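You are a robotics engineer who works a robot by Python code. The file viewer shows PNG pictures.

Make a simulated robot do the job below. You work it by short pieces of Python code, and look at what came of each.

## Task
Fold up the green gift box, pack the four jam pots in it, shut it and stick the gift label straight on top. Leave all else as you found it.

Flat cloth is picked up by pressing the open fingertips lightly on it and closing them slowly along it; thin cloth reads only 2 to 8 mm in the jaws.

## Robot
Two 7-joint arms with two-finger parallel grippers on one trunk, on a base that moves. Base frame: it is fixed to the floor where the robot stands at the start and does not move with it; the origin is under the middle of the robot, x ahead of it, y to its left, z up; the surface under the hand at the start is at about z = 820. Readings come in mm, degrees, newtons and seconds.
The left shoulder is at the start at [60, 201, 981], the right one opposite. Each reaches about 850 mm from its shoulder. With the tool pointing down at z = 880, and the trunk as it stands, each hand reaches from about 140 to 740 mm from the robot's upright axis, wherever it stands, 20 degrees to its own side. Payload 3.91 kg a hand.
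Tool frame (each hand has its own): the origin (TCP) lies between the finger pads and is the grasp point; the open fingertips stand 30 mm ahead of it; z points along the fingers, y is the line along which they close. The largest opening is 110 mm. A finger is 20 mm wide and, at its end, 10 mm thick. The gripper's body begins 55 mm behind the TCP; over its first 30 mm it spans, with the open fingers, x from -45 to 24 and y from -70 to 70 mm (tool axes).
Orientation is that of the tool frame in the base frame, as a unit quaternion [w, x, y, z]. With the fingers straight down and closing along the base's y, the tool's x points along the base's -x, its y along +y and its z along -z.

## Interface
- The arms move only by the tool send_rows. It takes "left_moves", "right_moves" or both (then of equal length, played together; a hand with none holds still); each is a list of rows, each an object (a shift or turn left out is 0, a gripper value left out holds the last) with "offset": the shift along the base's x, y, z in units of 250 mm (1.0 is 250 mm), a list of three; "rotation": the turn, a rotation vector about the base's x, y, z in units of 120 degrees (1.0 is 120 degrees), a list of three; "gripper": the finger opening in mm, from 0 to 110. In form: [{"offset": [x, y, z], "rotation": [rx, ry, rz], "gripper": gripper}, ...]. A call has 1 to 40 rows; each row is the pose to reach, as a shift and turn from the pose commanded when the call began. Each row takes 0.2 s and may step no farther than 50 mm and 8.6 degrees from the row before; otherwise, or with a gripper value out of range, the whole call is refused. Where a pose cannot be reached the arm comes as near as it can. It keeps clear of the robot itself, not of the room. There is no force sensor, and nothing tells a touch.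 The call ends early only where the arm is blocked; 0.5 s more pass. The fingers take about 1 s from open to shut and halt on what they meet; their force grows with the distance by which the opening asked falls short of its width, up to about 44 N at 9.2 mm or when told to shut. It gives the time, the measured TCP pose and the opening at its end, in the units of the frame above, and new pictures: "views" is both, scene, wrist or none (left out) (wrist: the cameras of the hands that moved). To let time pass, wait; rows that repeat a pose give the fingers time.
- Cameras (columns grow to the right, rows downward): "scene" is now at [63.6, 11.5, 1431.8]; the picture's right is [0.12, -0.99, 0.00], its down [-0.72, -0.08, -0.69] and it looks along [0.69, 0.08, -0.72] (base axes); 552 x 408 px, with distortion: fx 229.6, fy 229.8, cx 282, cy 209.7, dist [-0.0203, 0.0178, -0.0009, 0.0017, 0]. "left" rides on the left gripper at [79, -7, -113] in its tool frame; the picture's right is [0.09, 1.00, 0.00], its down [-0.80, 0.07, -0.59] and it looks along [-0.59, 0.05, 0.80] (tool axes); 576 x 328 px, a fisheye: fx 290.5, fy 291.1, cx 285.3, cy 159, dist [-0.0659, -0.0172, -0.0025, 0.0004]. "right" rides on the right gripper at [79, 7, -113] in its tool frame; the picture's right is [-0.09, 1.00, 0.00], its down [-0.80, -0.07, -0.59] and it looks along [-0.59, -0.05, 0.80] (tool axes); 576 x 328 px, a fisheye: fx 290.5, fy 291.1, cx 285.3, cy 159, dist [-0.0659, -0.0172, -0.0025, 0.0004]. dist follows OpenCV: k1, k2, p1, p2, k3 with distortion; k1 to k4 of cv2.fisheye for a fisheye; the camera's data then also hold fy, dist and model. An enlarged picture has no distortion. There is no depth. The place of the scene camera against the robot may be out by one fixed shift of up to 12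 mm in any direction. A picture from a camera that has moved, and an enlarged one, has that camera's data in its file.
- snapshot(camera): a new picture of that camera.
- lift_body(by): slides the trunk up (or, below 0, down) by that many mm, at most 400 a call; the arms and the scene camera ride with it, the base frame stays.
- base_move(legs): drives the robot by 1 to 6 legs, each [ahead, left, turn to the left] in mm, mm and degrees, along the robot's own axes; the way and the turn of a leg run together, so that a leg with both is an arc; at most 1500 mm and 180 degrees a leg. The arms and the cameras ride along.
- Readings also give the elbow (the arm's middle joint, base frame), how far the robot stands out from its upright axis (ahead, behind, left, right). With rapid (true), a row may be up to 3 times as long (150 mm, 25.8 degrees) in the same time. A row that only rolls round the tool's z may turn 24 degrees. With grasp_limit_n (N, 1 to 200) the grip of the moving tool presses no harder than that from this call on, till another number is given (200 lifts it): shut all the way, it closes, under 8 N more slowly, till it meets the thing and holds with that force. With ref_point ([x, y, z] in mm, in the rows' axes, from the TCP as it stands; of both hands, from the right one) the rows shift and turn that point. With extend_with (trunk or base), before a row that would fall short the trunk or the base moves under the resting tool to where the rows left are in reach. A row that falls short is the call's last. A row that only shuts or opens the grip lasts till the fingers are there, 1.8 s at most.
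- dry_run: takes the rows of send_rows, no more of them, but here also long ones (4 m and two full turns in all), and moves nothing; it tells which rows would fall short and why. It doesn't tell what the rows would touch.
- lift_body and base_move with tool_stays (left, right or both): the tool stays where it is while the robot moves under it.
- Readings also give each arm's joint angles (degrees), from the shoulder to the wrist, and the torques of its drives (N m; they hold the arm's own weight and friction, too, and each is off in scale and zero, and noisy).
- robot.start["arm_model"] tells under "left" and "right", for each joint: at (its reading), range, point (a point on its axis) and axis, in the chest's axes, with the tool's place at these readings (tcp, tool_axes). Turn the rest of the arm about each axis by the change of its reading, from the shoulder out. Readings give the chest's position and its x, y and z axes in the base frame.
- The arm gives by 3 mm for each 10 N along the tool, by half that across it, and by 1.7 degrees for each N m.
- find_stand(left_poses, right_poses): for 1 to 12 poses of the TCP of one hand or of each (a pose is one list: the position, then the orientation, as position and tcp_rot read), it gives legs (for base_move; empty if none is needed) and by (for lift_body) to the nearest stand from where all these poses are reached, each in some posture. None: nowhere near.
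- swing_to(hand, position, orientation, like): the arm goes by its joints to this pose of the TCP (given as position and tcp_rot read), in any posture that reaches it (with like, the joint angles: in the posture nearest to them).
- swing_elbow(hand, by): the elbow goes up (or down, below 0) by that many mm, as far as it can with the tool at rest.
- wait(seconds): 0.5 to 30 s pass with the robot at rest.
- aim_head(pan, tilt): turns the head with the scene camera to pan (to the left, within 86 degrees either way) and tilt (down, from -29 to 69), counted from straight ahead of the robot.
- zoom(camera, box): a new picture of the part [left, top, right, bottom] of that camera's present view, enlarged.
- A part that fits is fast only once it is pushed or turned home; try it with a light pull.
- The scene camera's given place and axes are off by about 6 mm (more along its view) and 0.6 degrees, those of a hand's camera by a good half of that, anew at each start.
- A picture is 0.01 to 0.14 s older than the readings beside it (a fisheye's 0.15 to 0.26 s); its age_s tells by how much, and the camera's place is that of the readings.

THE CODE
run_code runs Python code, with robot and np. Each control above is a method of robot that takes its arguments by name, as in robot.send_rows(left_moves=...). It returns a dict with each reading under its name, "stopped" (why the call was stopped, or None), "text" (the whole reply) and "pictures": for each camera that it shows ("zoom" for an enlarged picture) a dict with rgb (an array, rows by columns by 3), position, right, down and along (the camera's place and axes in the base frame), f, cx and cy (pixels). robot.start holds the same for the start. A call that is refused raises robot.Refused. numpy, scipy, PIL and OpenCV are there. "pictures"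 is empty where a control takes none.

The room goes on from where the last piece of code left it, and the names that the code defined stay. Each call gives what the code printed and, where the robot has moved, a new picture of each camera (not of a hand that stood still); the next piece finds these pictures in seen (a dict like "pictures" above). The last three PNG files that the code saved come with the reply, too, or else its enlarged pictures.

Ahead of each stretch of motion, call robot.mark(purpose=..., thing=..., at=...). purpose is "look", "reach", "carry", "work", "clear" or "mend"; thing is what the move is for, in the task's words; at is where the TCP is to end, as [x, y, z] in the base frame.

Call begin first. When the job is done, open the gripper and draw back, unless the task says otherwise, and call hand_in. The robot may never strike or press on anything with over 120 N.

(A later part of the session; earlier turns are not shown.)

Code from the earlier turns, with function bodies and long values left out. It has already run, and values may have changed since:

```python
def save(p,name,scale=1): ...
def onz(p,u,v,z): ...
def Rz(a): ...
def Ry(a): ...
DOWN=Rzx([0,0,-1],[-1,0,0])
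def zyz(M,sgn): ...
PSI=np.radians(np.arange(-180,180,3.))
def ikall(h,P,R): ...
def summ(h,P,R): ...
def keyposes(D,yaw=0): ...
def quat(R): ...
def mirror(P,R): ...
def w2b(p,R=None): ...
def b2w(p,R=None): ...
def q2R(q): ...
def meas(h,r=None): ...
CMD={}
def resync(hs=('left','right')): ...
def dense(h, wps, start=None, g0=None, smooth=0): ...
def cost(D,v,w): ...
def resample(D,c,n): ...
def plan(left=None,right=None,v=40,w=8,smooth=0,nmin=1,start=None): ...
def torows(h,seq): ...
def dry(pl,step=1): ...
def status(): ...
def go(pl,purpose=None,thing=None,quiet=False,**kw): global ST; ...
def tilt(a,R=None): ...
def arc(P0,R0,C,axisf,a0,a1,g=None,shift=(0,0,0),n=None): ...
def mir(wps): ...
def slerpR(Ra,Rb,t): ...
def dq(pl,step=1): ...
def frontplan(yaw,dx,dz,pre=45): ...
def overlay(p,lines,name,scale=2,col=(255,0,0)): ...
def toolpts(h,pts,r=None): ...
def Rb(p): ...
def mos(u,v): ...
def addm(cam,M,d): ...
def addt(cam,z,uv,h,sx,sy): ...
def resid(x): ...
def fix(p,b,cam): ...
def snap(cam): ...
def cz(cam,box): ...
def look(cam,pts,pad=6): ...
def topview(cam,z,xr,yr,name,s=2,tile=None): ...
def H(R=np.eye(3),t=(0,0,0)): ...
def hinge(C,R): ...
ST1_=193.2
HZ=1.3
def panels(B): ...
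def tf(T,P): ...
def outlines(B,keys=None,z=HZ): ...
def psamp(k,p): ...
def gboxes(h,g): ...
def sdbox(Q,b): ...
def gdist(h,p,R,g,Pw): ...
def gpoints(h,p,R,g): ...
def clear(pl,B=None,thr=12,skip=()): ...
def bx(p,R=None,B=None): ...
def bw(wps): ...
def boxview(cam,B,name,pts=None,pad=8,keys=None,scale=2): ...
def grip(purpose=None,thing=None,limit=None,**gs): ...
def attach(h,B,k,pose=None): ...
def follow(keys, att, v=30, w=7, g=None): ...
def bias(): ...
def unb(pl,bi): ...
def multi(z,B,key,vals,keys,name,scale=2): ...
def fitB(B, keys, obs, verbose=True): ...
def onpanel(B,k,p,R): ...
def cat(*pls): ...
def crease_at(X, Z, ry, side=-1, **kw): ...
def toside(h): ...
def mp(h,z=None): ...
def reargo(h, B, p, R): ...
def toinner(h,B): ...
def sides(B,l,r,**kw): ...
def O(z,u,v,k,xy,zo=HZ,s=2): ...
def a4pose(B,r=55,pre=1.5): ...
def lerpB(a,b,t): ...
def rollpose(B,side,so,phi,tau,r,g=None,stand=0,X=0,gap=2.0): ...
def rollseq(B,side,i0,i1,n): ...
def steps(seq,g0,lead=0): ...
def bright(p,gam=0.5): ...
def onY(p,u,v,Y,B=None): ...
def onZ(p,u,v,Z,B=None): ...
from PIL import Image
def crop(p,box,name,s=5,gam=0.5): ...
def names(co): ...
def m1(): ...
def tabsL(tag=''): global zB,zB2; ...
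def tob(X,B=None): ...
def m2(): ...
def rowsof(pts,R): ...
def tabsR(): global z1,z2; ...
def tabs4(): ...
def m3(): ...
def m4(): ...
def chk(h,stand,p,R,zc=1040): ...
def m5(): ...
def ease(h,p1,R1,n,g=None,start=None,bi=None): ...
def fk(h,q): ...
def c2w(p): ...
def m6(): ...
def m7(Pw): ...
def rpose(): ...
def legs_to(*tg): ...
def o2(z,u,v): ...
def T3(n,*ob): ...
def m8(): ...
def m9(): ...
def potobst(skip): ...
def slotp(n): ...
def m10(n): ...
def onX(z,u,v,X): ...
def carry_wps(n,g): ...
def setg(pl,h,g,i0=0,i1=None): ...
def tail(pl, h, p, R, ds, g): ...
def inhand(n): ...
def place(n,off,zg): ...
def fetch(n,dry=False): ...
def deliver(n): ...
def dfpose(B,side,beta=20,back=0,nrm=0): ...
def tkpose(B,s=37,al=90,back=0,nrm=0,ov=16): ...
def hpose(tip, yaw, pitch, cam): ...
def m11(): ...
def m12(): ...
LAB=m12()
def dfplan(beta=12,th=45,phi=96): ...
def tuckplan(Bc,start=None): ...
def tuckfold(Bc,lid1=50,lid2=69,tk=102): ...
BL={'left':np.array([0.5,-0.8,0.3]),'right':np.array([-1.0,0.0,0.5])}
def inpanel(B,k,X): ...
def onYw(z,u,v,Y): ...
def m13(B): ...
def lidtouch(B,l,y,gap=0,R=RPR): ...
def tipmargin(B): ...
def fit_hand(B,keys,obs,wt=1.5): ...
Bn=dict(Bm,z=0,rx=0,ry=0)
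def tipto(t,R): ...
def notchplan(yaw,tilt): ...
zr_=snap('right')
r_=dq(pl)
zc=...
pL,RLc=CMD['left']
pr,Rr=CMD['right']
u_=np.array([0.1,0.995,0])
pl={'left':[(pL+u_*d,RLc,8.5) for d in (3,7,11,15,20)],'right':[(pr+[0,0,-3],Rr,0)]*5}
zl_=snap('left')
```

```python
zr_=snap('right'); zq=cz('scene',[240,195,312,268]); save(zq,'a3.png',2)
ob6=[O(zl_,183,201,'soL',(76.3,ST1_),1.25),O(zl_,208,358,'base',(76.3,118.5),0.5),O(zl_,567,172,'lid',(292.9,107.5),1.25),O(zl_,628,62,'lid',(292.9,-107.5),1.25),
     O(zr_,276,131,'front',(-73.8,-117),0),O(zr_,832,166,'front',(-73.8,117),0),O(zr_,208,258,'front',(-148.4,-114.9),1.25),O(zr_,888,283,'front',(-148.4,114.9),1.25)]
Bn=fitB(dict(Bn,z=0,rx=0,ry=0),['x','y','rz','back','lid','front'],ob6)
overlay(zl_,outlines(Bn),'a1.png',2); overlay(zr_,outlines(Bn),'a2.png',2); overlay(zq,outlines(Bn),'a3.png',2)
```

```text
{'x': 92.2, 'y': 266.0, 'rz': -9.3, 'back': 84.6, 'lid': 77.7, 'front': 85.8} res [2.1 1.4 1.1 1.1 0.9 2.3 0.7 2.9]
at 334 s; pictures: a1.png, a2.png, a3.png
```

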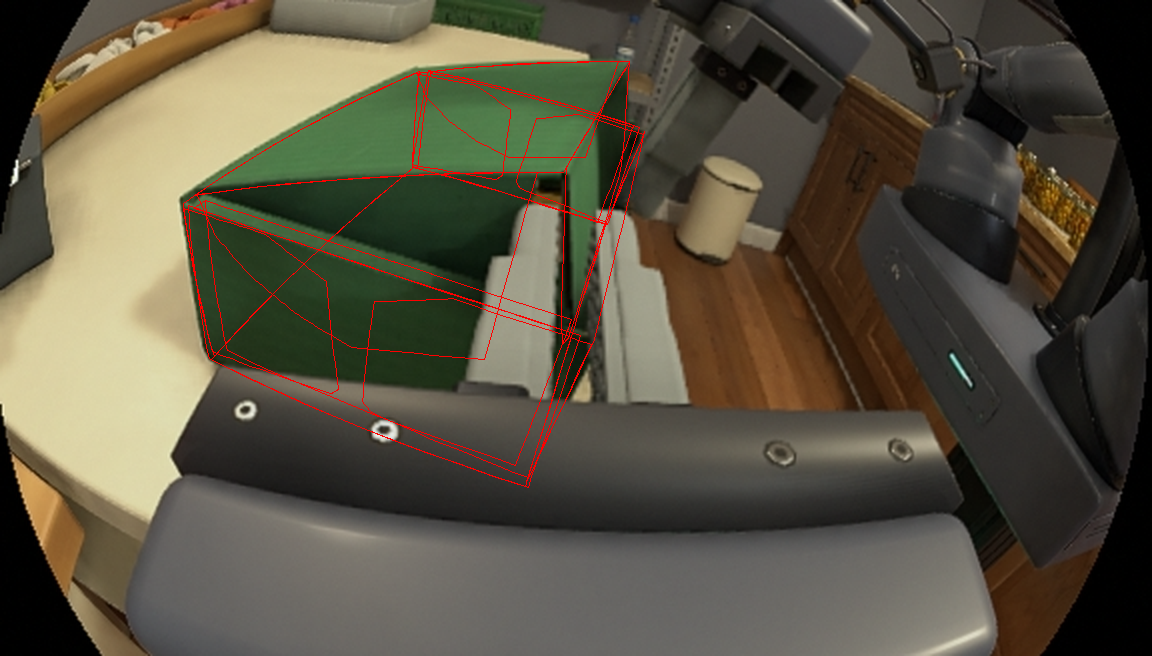

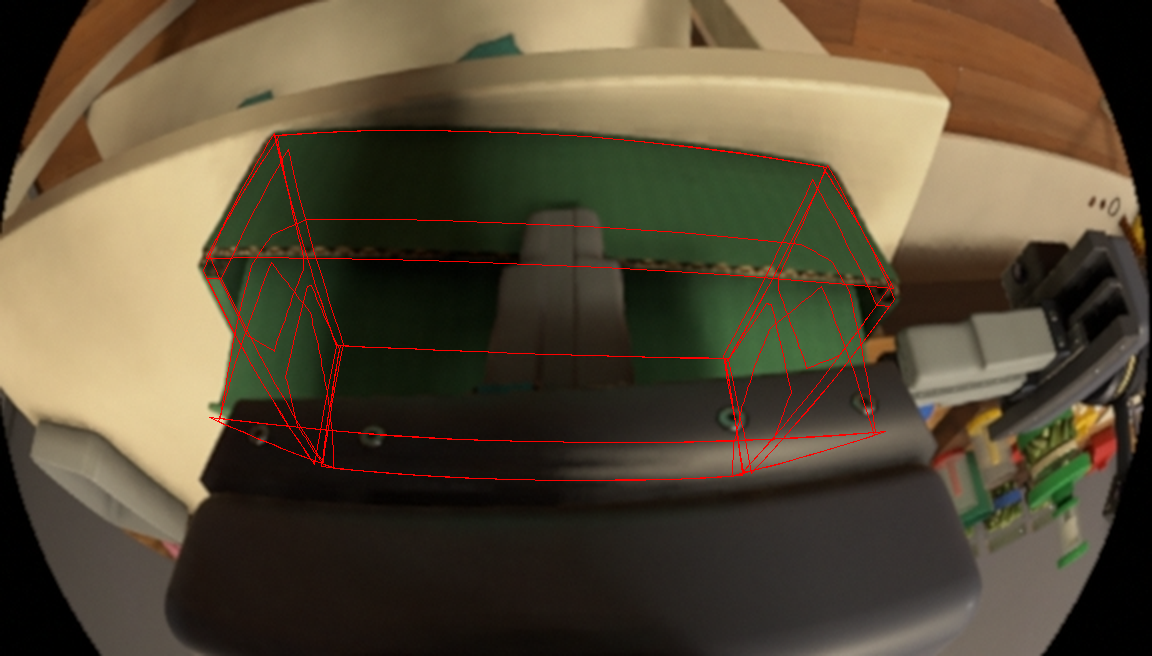

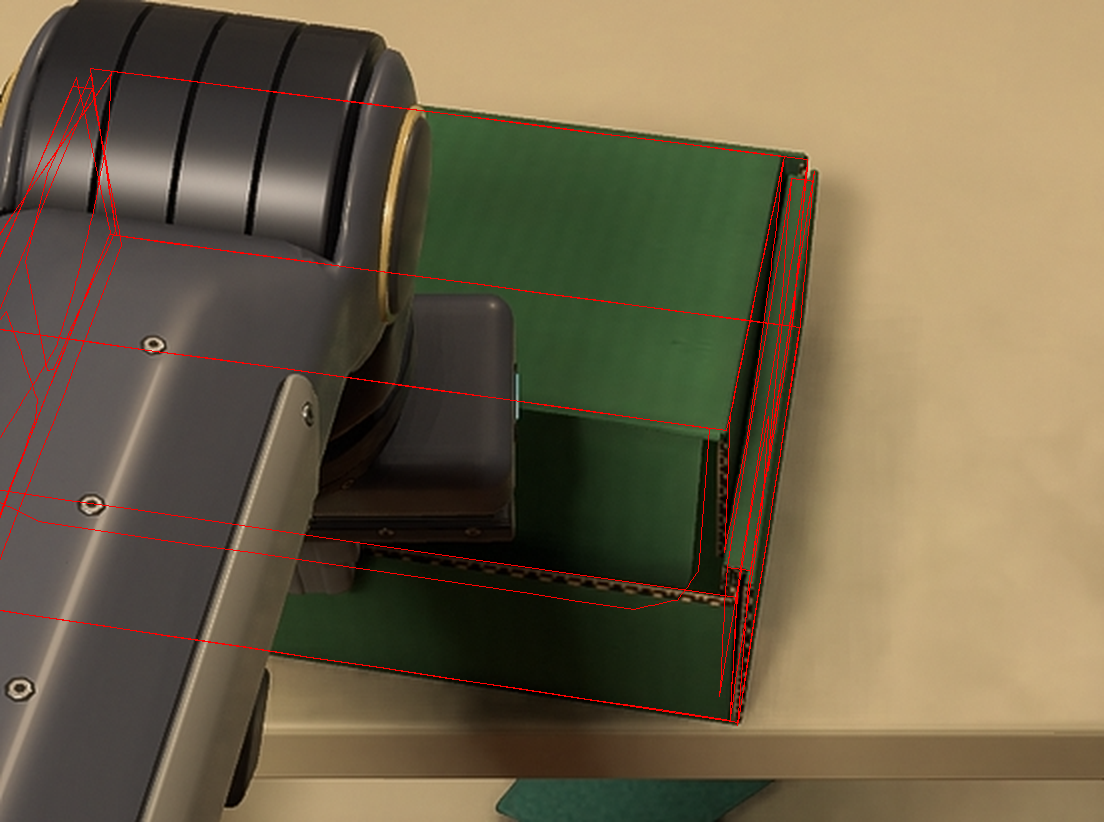

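```python
def lidtouch2(B,l,y,gap,R):
    T=panels(B)['lid'][0]; n=-T[:3,2]; c=tf(T,[148.4+l,y,0]); return c+n*(gap+10*abs(n@R[:,0]))-30*R[:,2],R
pm,_=meas('right'); RS=Rz(2)@Ry(-16)@DOWN; BL['right']=np.array([-0.5,-0.5,0.0])
S_=lambda a,bk=None:dict(Bn,back=bk or Bn['back'],lid=a+90-(bk or Bn['back']))
pA=lidtouch2(S_(72.5),112,-20,14,RS)[0]
pl={'right':[(pm+[-0.5,-1,2],CMD['right'][1],0),(pm+[-1,-1,16],CMD['right'][1],0)]}
pl=plan(right=[(pm+[-2,-1,62],RS,0),(pA+[-22,4,10],RS,0),(pA,RS,0)],smooth=6,v=22,start=pl)
pl['right']+=[lidtouch2(S_(a,bk),112,-20,0,RS)+(0,) for a,bk in ((73,85),(77.5,85.5),(82,86.5),(86,87.5),(89,88),(90.6,88))]
pL,RLc=CMD['left']; n_=len(pl['right'])
pl['left']=[(pL+np.array([2,26,4.])*min(1,(i+1)/3),RLc,8.5) for i in range(n_)]
pl=unb(pl,{'left':np.zeros(3),'right':BL['right']})
r_=dq(pl); print(r_,n_); clear({h:s[:n_-6] for h,s in pl.items()},Bn,thr=8)
if r_=='OK':
    go({h:s[:n_-3] for h,s in pl.items()},'work','lid of the green gift box',hand='right')
    if (meas('right')[0]-CMD['right'][0])[2]<5: go({h:s[n_-3:] for h,s in pl.items()},'work','lid of the green gift box',hand='right')
    ST=robot.wait(seconds=0.5); status()
    zl_=snap('left'); save(bright(zl_,0.8),'a1.png',2); zr_=snap('right'); save(zr_,'a2.png',2)
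```

```text
OK 14
clear(8 rows): right-f+-front -5.7@0; right-f--front -5.9@0; right-f+-tuck 3.6@0; right-f--tuck 2.1@0
t 336.7 chest [-70.5, 5.4, 1040.3]
left W [ 47.7 440.8 105.5] err [-0.2 -2.1 -0.8] roterr [-0.1  0.1  0. ] open 8.3 q [47, 61, 29, 74, -145, -86, -119] tq [-5.98, -17.05, 3.8, -2.15, 1.24, -0.52, -0.02]
right W [ 49.6 250.4 127.6] err [-0.3 -1.2  2.1] roterr [-0.   0.1 -0.2] open 0.0 q [-76, 86, -88, 86, -110, -69, 168] tq [-4.34, -14.37, -3.96, -2.08, 0.05, -0.32, -0.07]
t 337.6 chest [-70.6, 5.6, 1040.3]
left W [ 47.7 441.  105.4] err [-0.2 -1.9 -0.9] roterr [-0.1  0.1  0. ] open 8.3 q [47, 61, 29, 74, -145, -86, -119] tq [-5.99, -17.07, 3.89, -2.23, 1.25, -0.52, 0.0]
right W [ 46.3 251.  109.2] err [ 0.2 -1.2  1.7] roterr [ 0.1  0.2 -0.1] open 0.0 q [-76, 88, -87, 88, -108, -67, 168] tq [-3.75, -14.74, -5.03, -2.18, -0.05, -0.05, -0.11]
left W [ 47.7 440.9 105.4] err [-0.2 -2.  -0.9] roterr [-0.1  0.1  0. ] open 8.3 q [47, 61, 29, 74, -145, -86, -119] tq [-5.94, -17.37, 3.91, -2.09, 1.24, -0.53, 0.0]
right W [ 46.2 250.9 109.3] err [ 0.1 -1.3  1.8] roterr [ 0.1  0.2 -0.1] open 0.0 q [-76, 88, -87, 88, -108, -67, 168] tq [-2.88, -15.14, -5.31, -2.29, -0.05, 0.1, -0.07]
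at 338 s; pictures: scene, right, left, a1.png, a2.png
```

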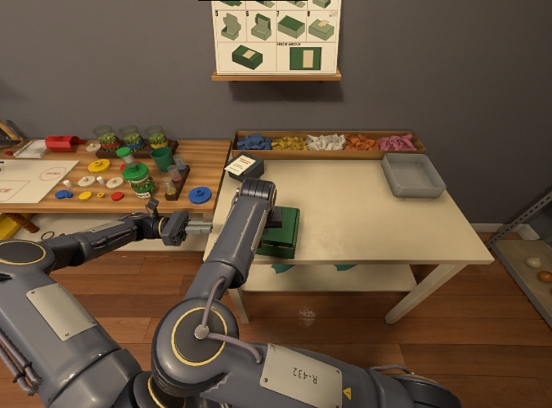

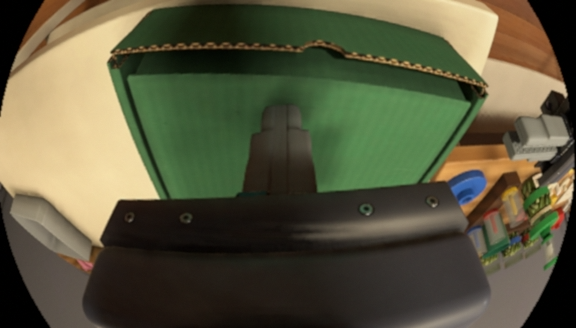

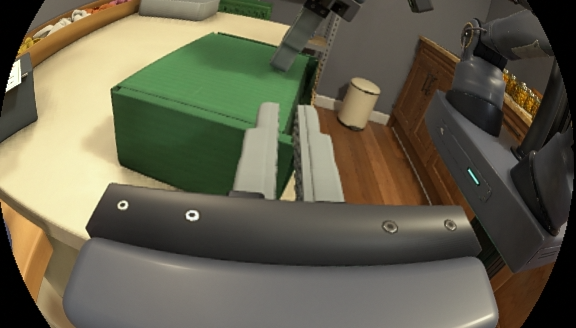

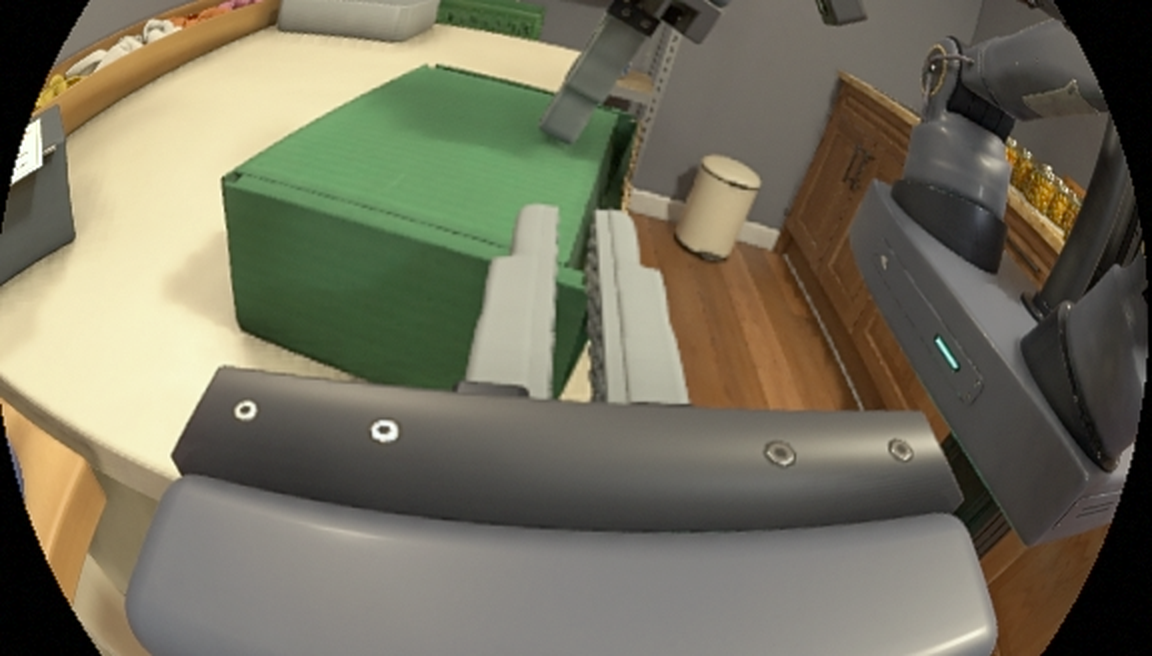

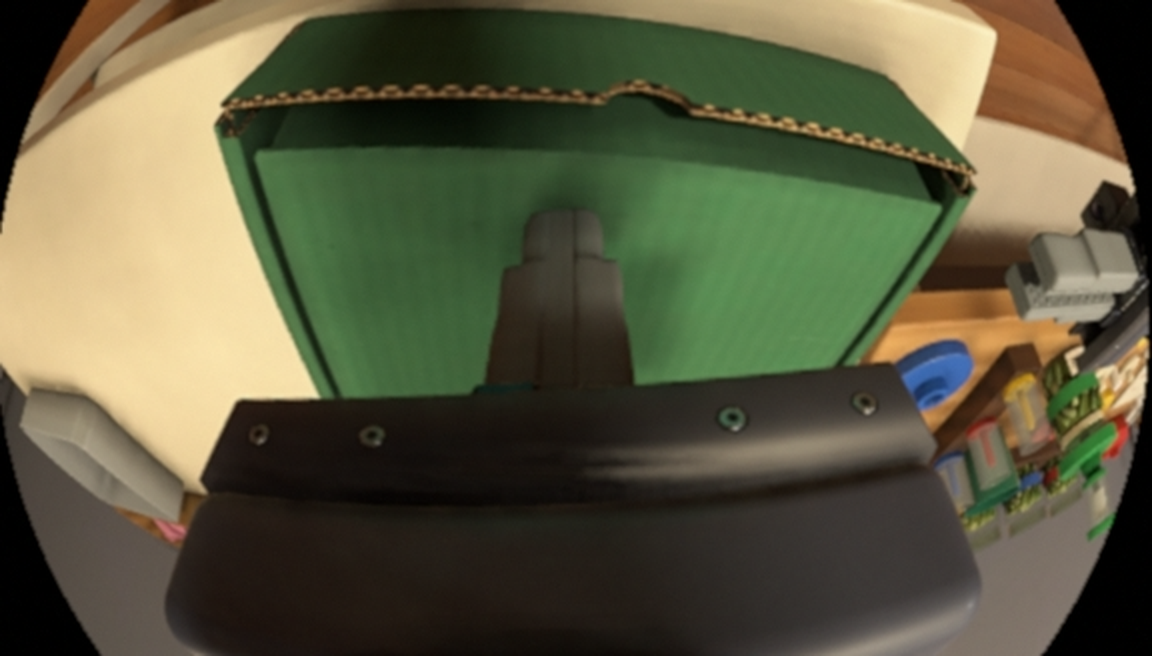

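```python
zpre=cz('left',[100,20,330,170])
pr,Rr=CMD['right']
pl=plan(right=[(pr+[-4,-2,35],Rr,0),(np.array([55,150,215.]),Rr,0)],smooth=12,v=36)
r_=dq(pl); print(r_)
go(pl,'clear','lid of the green gift box')
ST=robot.wait(seconds=1.0); status()
zpost=cz('left',[100,20,330,170]); save(bright(zpre,0.8),'a1.png',2); save(bright(zpost,0.8),'a2.png',2)
def sweep(h,Pw,R,psi=0,br=0,n=9):
    q0=np.array(ST[h+'_joint angles']); st=rpose(); M=Rz(-st[2])
    q,m,E=ikall(h,M@(np.array(Pw,float)-[st[0],st[1],221.]),M@R)[br]
    i=np.argmin(abs(np.degrees(PSI)-psi)); q1=q[i]; print(np.round(q1),round(m[i]))
    for t in np.linspace(0,1,n):
        P,Rt,pts=fk(h,q0+(q1-q0)*t); print(round(t,2),'tcp',np.round(c2w(P)),'z',np.round(Rt[:,2],2),'elbow',np.round(c2w(pts[3])))
    return q1
RSB=Rz(-9)@Ry(-12)@DOWN
qlike=sweep('right',(110,40,220),RSB,psi=20)
```

```text
OK
t 339.8 chest [-69.9, 6.5, 1041.1]
left W [ 47.6 441.1 105.4] err [-0.3 -1.8 -0.9] roterr [-0.1  0.1  0. ] open 8.3 q [47, 61, 29, 74, -145, -86, -119] tq [-5.97, -17.11, 3.81, -2.06, 1.24, -0.49, -0.01]
right W [ 53.6 148.7 216.1] err [-1.4 -1.3  1.1] roterr [ 0.1  0.2 -0.1] open 0.0 q [-72, 74, -98, 89, -118, -76, 157] tq [-4.19, -12.58, -4.88, -4.13, 0.04, 0.31, -0.04]
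left W [ 47.7 440.9 105.4] err [-0.2 -2.  -0.9] roterr [-0.1  0.1  0. ] open 8.3 q [47, 61, 29, 74, -145, -86, -119] tq [-5.93, -17.18, 3.84, -2.15, 1.23, -0.53, -0.01]
right W [ 53.6 148.8 215.9] err [-1.4 -1.2  0.9] roterr [ 0.1  0.1 -0.1] open 0.0 q [-72, 74, -98, 89, -118, -76, 157] tq [-3.74, -12.75, -5.0, -3.7, 0.14, 0.22, -0.11]
[-13.  34.  -0.  76. -26.  65.  31.] 50
0.0 tcp [ 53. 150. 218.] z [ 0.28  0.01 -0.96] elbow [-295.  258.  412.]
0.12 tcp [124. 164. 196.] z [ 0.47  0.19 -0.86] elbow [-260.  226.  430.]
0.25 tcp [184. 164. 195.] z [ 0.65  0.27 -0.71] elbow [-231.  189.  446.]
0.38 tcp [228. 141. 203.] z [ 0.8   0.2  -0.57] elbow [-209.  148.  459.]
0.5 tcp [251.  99. 209.] z [ 0.86  0.04 -0.51] elbow [-194.  106.  470.]
0.62 tcp [248.  55. 205.] z [ 0.82 -0.14 -0.56] elbow [-187.   62.  479.]
0.75 tcp [220.  26. 197.] z [ 0.67 -0.24 -0.71] elbow [-188.   20.  487.]
0.88 tcp [174.  21. 197.] z [ 0.45 -0.2  -0.87] elbow [-196.  -20.  494.]
1.0 tcp [115.  38. 219.] z [ 0.2  -0.03 -0.98] elbow [-211.  -56.  499.]
at 341 s; pictures: scene, right, a1.png, a2.png
```

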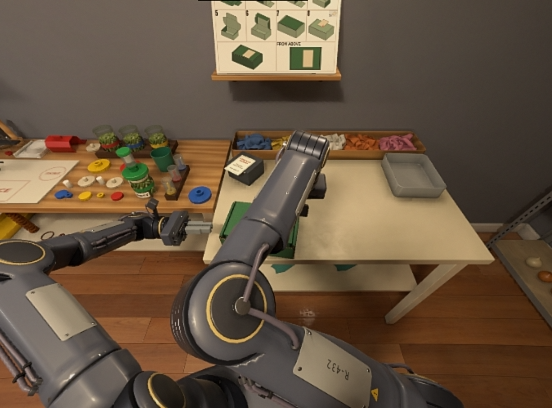

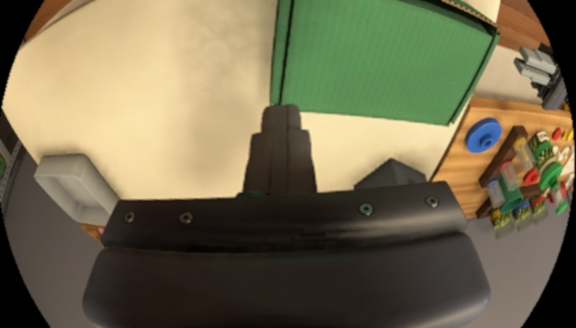

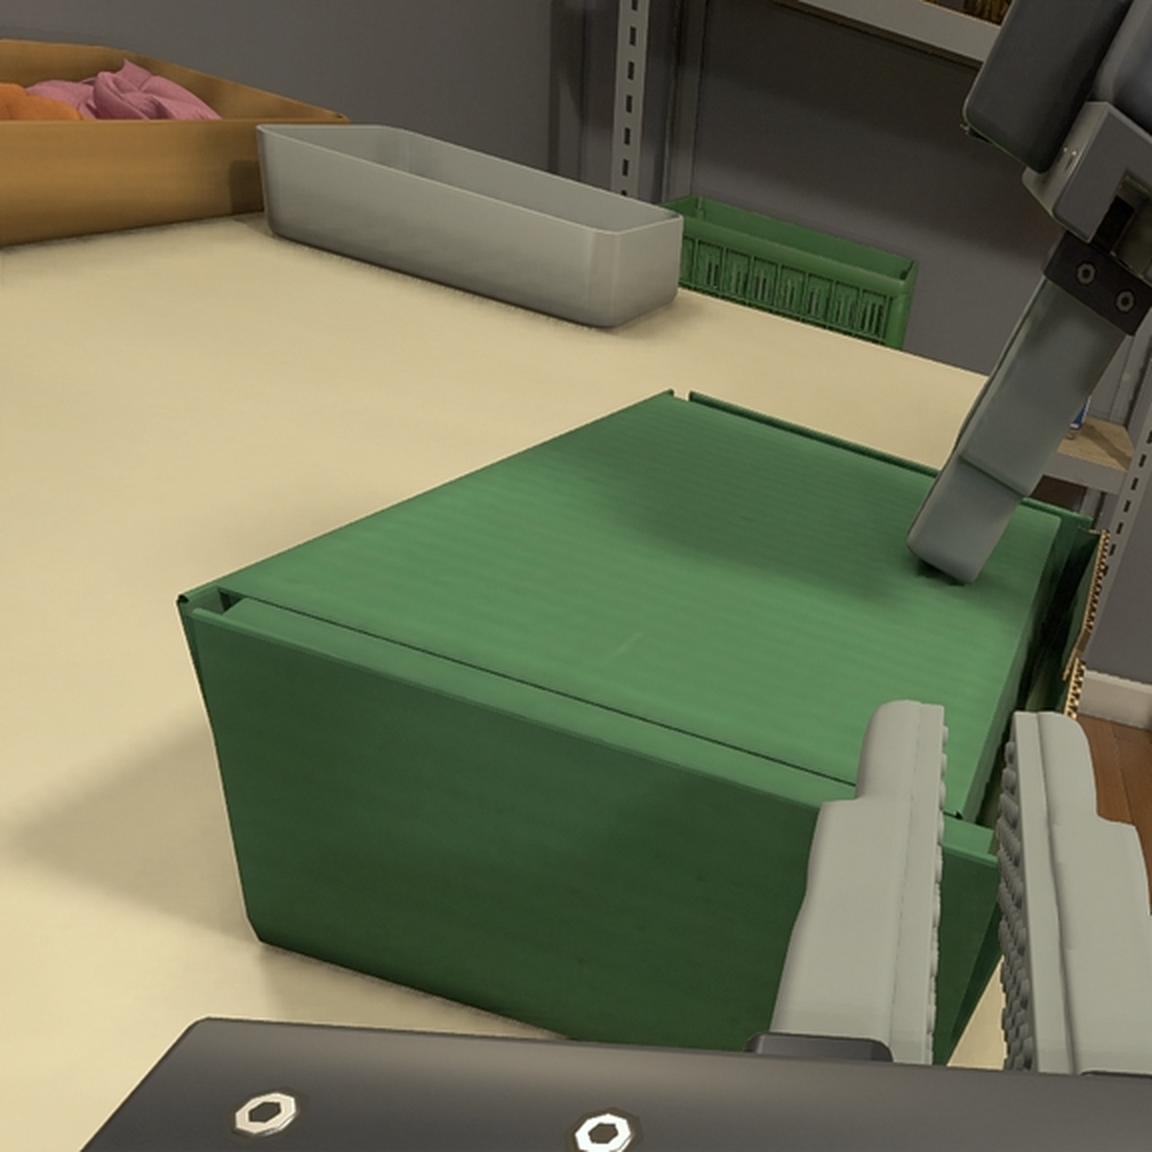

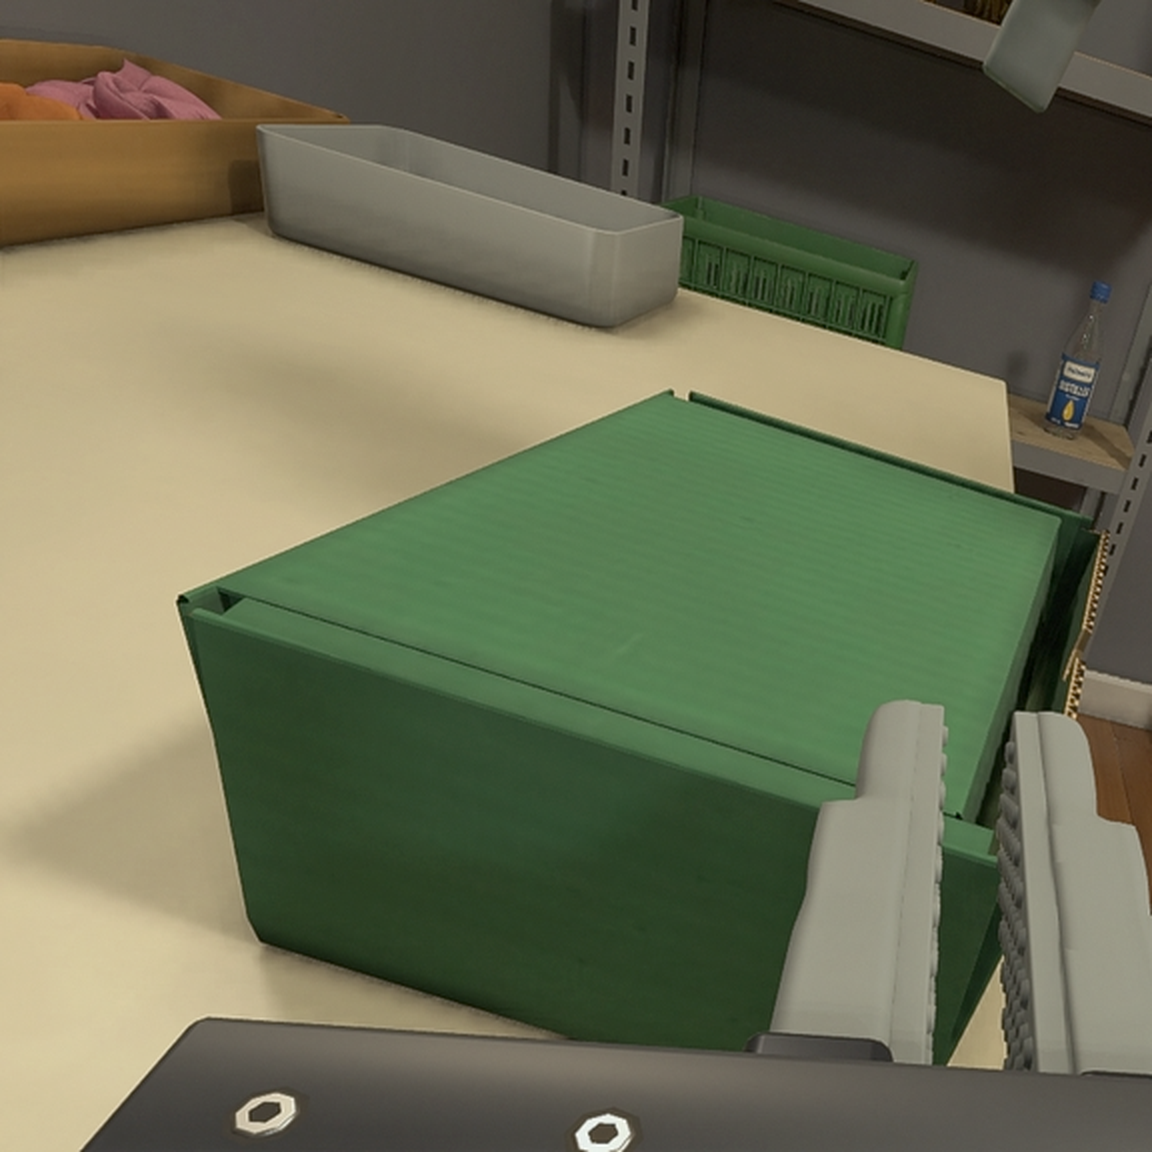

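```python
PSB=np.array([115,60,205.]); qlike=sweep('right',PSB,RSB,psi=22,n=5)
pb,Rb_=w2b(PSB,RSB)
robot.mark(purpose='reach',thing='gift label',at=[float(x) for x in pb])
ST=robot.swing_to(hand='right',position=[float(x) for x in pb],orientation=[float(x) for x in quat(Rb_)],like=[float(x) for x in qlike])
print(ST['stopped'],ST['time_s']); resync(['right']); status()
Bs0=dict(Bn,lid=96.4,tuck=83)
zq=look('scene',[bx([a,b,c],None,Bs0) for a in (-85,85) for b in (-125,125) for c in (0,80)],4); save(zq,'a1.png',2); overlay(zq,outlines(Bs0),'a2.png',2)
zLs4=cz('scene',[218,148,266,184]); save(zLs4,'a3.png',2)
```

```text
[-14.  37.   0.  76. -27.  64.  34.] 51
0.0 tcp [ 53. 150. 218.] z [ 0.28  0.01 -0.96] elbow [-295.  258.  412.]
0.25 tcp [182. 170. 189.] z [ 0.64  0.27 -0.72] elbow [-232.  192.  443.]
0.5 tcp [249. 113. 199.] z [ 0.85  0.06 -0.52] elbow [-192.  112.  466.]
0.75 tcp [222.  46. 185.] z [ 0.67 -0.21 -0.71] elbow [-182.   29.  481.]
1.0 tcp [120.  58. 204.] z [ 0.2  -0.03 -0.98] elbow [-199.  -46.  493.]
None 344.9
left W [ 47.8 440.6 105.5] err [-0.2 -2.3 -0.8] roterr [-0.1  0.1 -0.2] open 8.3 q [47, 61, 29, 74, -145, -86, -119] tq [-5.96, -17.3, 3.77, -2.05, 1.22, -0.52, 0.0]
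right W [115.   59.5 204.2] err [0. 0. 0.] roterr [0. 0. 0.] open 0.0 q [-14, 36, 1, 77, -28, 64, 34] tq [-5.09, -13.75, 2.41, -6.09, -0.02, -0.16, -0.12]
at 345 s; pictures: scene, right, a1.png, a2.png, a3.png
```

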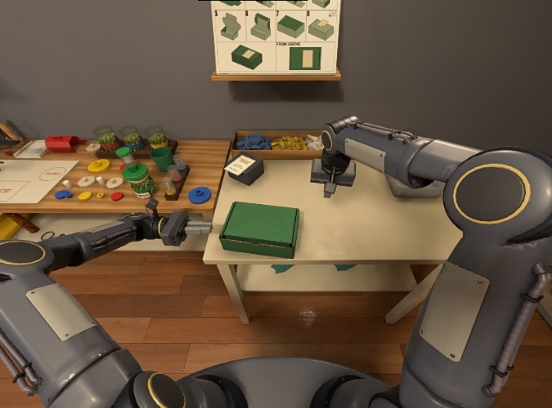

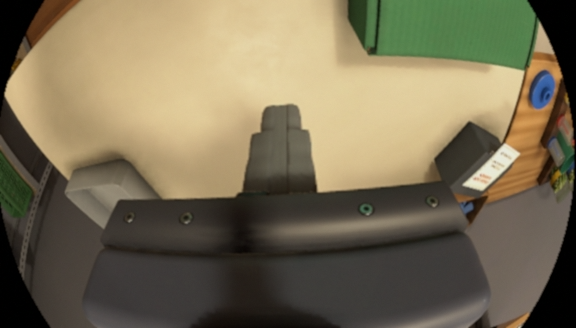

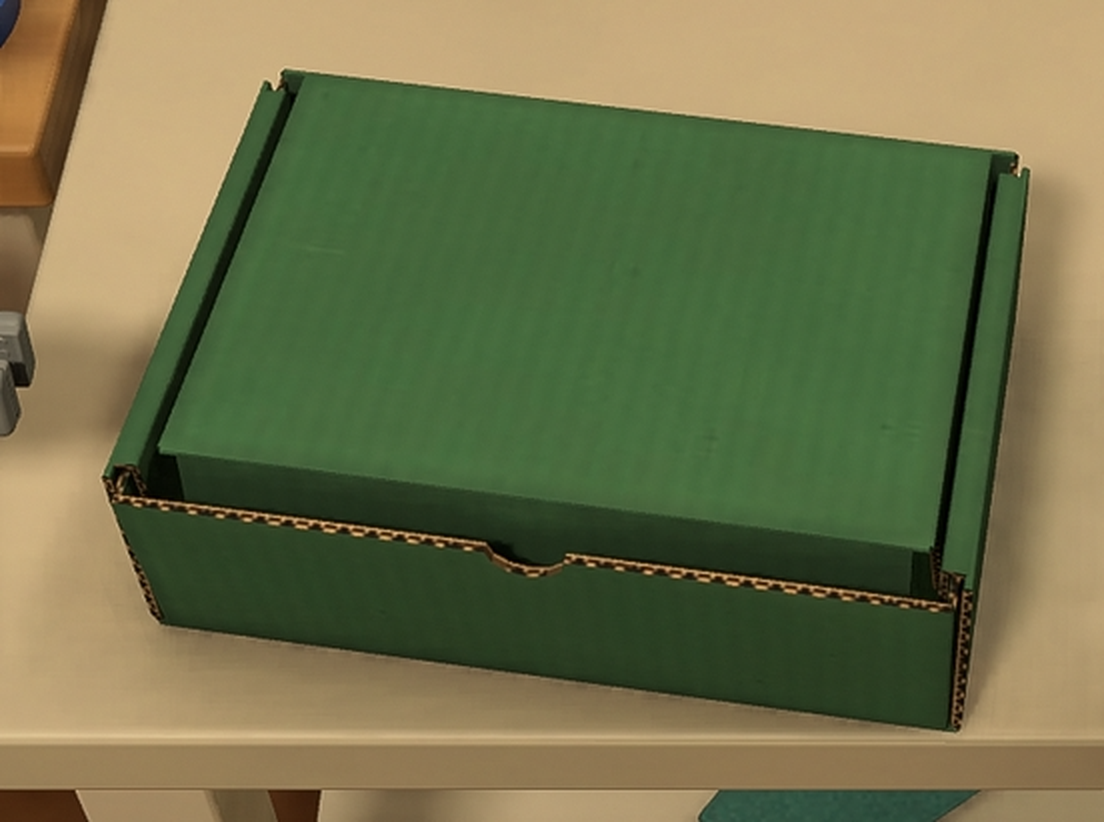

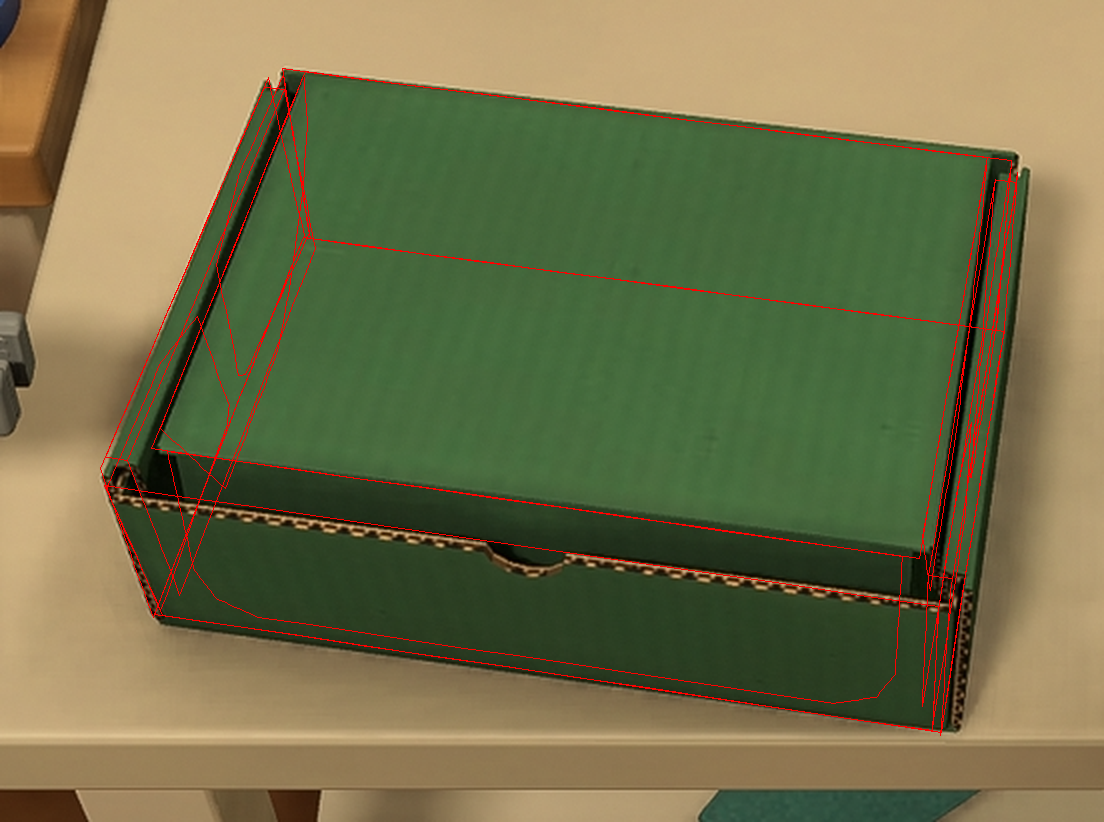

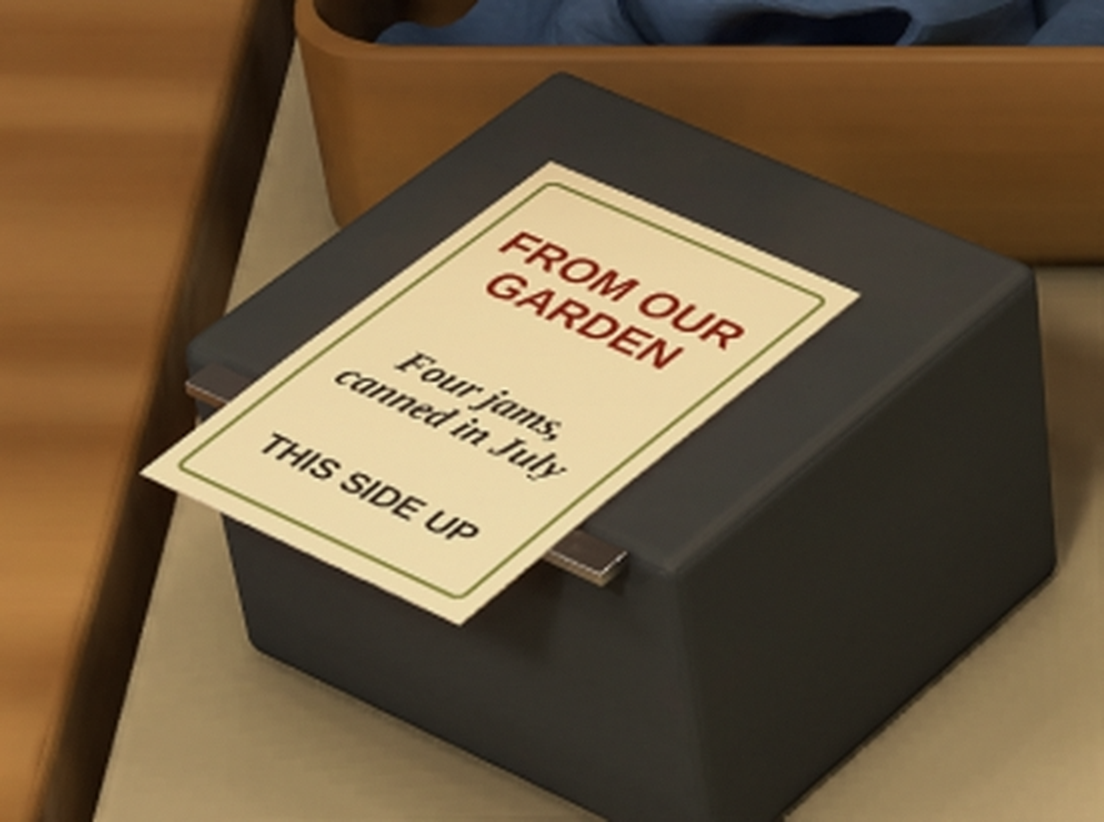

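```python
import inspect
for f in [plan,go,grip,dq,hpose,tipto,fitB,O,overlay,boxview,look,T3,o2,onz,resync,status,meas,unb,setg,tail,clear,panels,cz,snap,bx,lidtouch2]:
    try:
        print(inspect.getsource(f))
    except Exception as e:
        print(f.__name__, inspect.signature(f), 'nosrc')
print(Bn); print(Bs0); print(LAB); status()
```

```text
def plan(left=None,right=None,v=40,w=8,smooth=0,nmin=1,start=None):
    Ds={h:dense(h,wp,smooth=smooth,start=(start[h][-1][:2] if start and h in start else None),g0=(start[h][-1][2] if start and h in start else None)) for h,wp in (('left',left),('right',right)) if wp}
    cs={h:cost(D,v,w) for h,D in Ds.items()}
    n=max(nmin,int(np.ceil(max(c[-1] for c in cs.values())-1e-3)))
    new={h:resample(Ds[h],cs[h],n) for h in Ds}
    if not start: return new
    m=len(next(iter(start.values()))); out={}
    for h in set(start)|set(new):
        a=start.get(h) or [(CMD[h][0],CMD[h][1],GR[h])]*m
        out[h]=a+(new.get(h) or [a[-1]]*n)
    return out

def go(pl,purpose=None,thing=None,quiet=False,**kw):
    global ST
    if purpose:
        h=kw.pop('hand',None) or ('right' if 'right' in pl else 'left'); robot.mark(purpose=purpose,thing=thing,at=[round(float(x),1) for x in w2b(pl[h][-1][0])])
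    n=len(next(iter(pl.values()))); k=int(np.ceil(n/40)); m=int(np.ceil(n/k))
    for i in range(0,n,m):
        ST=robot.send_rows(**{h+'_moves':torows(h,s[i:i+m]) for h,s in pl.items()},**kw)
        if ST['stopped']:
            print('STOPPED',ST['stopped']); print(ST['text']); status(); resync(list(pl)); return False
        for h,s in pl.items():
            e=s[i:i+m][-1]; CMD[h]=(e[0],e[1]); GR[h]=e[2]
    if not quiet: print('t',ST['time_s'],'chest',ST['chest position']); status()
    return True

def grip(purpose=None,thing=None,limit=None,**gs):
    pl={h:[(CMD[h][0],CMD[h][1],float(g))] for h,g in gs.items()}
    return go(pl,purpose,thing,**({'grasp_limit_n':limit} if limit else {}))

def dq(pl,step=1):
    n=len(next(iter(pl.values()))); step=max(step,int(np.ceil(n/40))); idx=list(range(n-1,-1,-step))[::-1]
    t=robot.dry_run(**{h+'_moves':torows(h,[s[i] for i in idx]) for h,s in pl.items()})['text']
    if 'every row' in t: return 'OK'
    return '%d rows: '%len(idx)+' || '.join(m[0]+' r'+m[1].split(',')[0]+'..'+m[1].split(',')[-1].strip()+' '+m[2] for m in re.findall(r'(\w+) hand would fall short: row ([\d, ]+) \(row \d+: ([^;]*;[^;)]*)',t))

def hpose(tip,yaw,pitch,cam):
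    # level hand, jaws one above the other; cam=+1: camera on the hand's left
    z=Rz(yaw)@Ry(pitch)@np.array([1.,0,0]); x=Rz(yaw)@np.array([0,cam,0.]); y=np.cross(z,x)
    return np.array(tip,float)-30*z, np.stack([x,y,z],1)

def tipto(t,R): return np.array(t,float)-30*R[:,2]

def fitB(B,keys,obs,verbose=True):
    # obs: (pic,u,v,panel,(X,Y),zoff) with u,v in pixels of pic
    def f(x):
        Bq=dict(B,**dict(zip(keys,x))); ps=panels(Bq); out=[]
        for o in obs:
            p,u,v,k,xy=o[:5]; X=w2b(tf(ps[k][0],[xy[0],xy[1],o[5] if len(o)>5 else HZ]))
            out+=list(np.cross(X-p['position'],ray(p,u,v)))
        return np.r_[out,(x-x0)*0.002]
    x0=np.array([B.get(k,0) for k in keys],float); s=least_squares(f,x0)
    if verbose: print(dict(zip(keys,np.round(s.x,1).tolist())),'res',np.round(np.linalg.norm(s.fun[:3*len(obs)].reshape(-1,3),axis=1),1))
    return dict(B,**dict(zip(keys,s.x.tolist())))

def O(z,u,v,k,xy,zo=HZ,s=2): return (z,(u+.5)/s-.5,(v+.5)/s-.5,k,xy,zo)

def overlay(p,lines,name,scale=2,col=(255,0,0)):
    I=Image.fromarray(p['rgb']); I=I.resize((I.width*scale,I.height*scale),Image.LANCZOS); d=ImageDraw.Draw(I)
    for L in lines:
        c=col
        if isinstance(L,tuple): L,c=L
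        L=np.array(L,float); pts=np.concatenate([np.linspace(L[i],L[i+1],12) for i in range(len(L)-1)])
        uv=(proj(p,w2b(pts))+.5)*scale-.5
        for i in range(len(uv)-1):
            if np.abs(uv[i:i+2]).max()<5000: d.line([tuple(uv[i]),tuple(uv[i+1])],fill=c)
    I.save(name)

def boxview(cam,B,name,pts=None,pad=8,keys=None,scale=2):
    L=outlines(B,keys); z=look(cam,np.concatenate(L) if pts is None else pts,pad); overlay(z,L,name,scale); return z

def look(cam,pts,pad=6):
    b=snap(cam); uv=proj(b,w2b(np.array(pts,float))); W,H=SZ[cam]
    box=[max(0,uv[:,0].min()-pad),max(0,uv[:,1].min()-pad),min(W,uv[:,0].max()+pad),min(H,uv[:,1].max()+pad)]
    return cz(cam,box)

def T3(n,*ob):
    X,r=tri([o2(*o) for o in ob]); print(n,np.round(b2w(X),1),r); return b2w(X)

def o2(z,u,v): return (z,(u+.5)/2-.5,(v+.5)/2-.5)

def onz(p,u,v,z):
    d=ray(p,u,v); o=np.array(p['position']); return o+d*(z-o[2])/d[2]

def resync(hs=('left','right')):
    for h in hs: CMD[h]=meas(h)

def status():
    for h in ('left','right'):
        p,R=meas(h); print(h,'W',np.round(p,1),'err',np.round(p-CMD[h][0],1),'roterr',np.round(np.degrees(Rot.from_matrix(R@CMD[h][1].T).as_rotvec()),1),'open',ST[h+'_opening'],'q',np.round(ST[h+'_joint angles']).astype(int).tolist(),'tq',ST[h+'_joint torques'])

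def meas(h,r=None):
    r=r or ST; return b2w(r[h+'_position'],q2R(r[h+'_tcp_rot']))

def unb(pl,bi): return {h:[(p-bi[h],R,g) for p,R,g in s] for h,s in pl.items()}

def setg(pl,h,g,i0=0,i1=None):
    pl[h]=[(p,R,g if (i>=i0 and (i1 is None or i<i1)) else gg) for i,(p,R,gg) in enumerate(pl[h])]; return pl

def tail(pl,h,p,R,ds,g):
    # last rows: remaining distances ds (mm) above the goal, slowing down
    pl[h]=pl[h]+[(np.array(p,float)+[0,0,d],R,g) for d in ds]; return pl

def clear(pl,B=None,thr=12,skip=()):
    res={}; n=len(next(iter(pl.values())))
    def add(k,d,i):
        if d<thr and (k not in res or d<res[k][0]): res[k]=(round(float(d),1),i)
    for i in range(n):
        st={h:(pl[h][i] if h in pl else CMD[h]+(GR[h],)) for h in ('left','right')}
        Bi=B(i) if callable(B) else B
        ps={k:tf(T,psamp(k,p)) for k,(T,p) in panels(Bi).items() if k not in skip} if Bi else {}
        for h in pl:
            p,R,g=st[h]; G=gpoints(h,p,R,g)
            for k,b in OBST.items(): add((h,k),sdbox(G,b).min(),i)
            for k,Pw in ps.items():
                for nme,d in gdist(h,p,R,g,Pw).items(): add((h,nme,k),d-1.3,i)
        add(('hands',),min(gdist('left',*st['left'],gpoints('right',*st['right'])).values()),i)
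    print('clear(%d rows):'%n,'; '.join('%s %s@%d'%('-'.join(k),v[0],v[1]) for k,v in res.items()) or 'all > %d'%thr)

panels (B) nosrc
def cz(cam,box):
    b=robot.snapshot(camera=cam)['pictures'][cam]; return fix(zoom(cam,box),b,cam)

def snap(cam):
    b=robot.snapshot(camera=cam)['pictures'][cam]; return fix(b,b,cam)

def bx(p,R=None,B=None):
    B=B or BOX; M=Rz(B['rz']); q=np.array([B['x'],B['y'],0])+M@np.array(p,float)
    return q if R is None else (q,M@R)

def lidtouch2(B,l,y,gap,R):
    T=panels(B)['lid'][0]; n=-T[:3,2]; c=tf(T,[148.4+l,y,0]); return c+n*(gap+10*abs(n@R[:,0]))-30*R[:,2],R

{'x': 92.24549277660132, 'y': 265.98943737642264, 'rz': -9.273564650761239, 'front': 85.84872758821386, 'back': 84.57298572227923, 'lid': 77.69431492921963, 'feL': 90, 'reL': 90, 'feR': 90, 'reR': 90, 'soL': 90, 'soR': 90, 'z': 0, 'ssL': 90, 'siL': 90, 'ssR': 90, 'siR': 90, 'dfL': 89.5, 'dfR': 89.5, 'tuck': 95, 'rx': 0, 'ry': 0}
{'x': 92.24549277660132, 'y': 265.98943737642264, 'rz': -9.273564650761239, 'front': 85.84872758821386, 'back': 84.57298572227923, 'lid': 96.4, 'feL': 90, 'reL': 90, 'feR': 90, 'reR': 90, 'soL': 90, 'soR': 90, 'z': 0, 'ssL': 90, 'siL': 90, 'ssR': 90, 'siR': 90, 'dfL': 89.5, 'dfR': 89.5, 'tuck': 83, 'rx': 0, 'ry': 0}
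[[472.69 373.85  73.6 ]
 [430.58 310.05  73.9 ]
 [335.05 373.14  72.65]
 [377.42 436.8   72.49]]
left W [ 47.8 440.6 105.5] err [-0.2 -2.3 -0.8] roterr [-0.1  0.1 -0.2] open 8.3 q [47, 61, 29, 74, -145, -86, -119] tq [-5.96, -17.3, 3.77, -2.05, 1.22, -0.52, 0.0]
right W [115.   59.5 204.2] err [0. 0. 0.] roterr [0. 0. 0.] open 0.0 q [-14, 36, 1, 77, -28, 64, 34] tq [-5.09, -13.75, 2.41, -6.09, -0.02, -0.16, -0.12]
at 345 s; pictures: none, as the robot has not moved
```

```python
s=snap('scene'); Image.fromarray(s['rgb']).resize((1104,816),Image.LANCZOS).save('s.png')
ps=panels(Bs0)
for k,(T_,p_) in ps.items(): print(k,np.round(np.array(p_),1).tolist())
print(HZ)
zq2=boxview('scene',Bs0,'b.png')
zl=look('scene',LAB,pad=20); overlay(zl,[np.r_[LAB,LAB[:1]]],'l.png')
```

```text
base [[-73.8, -117.4], [-73.8, 117.4], [73.8, 117.4], [73.8, -117.4]]
front [[-73.8, -114.9], [-73.8, 114.9], [-148.4, 114.9], [-148.4, -114.9]]
back [[73.8, -114.9], [73.8, 114.9], [148.4, 114.9], [148.4, -114.9]]
lid [[148.4, -107.5], [148.4, 107.5], [292.9, 107.5], [292.9, -107.5]]
tuck [[292.9, -103.0], [292.9, 103.0], [344.9, 103.0], [356.9, 98.0], [362.9, 86.0], [362.9, -86.0], [356.9, -98.0], [344.9, -103.0]]
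feL [[-76.5, 114.9], [-77.0, 180.0], [-81.0, 184.3], [-130.0, 184.3], [-143.0, 159.0], [-146.3, 114.9]]
reL [[76.5, 114.9], [77.0, 180.0], [81.0, 184.3], [130.0, 184.3], [143.0, 159.0], [146.3, 114.9]]
soL [[-75.0, 117.4], [-75.0, 193.2], [75.0, 193.2], [75.0, 117.4]]
ssL [[-71.0, 193.2], [-71.0, 199.6], [71.0, 199.6], [71.0, 193.2]]
siL [[-71.0, 199.6], [-68.0, 272.6], [68.0, 272.6], [71.0, 199.6]]
dfL [[149.9, 107.5], [154.4, 125.0], [168.4, 143.0], [188.4, 160.0], [209.4, 172.5], [262.4, 172.5], [285.9, 107.5]]
feR [[-76.5, -114.9], [-77.0, -180.0], [-81.0, -184.3], [-130.0, -184.3], [-143.0, -159.0], [-146.3, -114.9]]
reR [[76.5, -114.9], [77.0, -180.0], [81.0, -184.3], [130.0, -184.3], [143.0, -159.0], [146.3, -114.9]]
soR [[-75.0, -117.4], [-75.0, -193.2], [75.0, -193.2], [75.0, -117.4]]
ssR [[-71.0, -193.2], [-71.0, -199.6], [71.0, -199.6], [71.0, -193.2]]
siR [[-71.0, -199.6], [-68.0, -272.6], [68.0, -272.6], [71.0, -199.6]]
dfR [[149.9, -107.5], [154.4, -125.0], [168.4, -143.0], [188.4, -160.0], [209.4, -172.5], [262.4, -172.5], [285.9, -107.5]]
1.3
at 345 s; pictures: s.png, b.png, l.png
```

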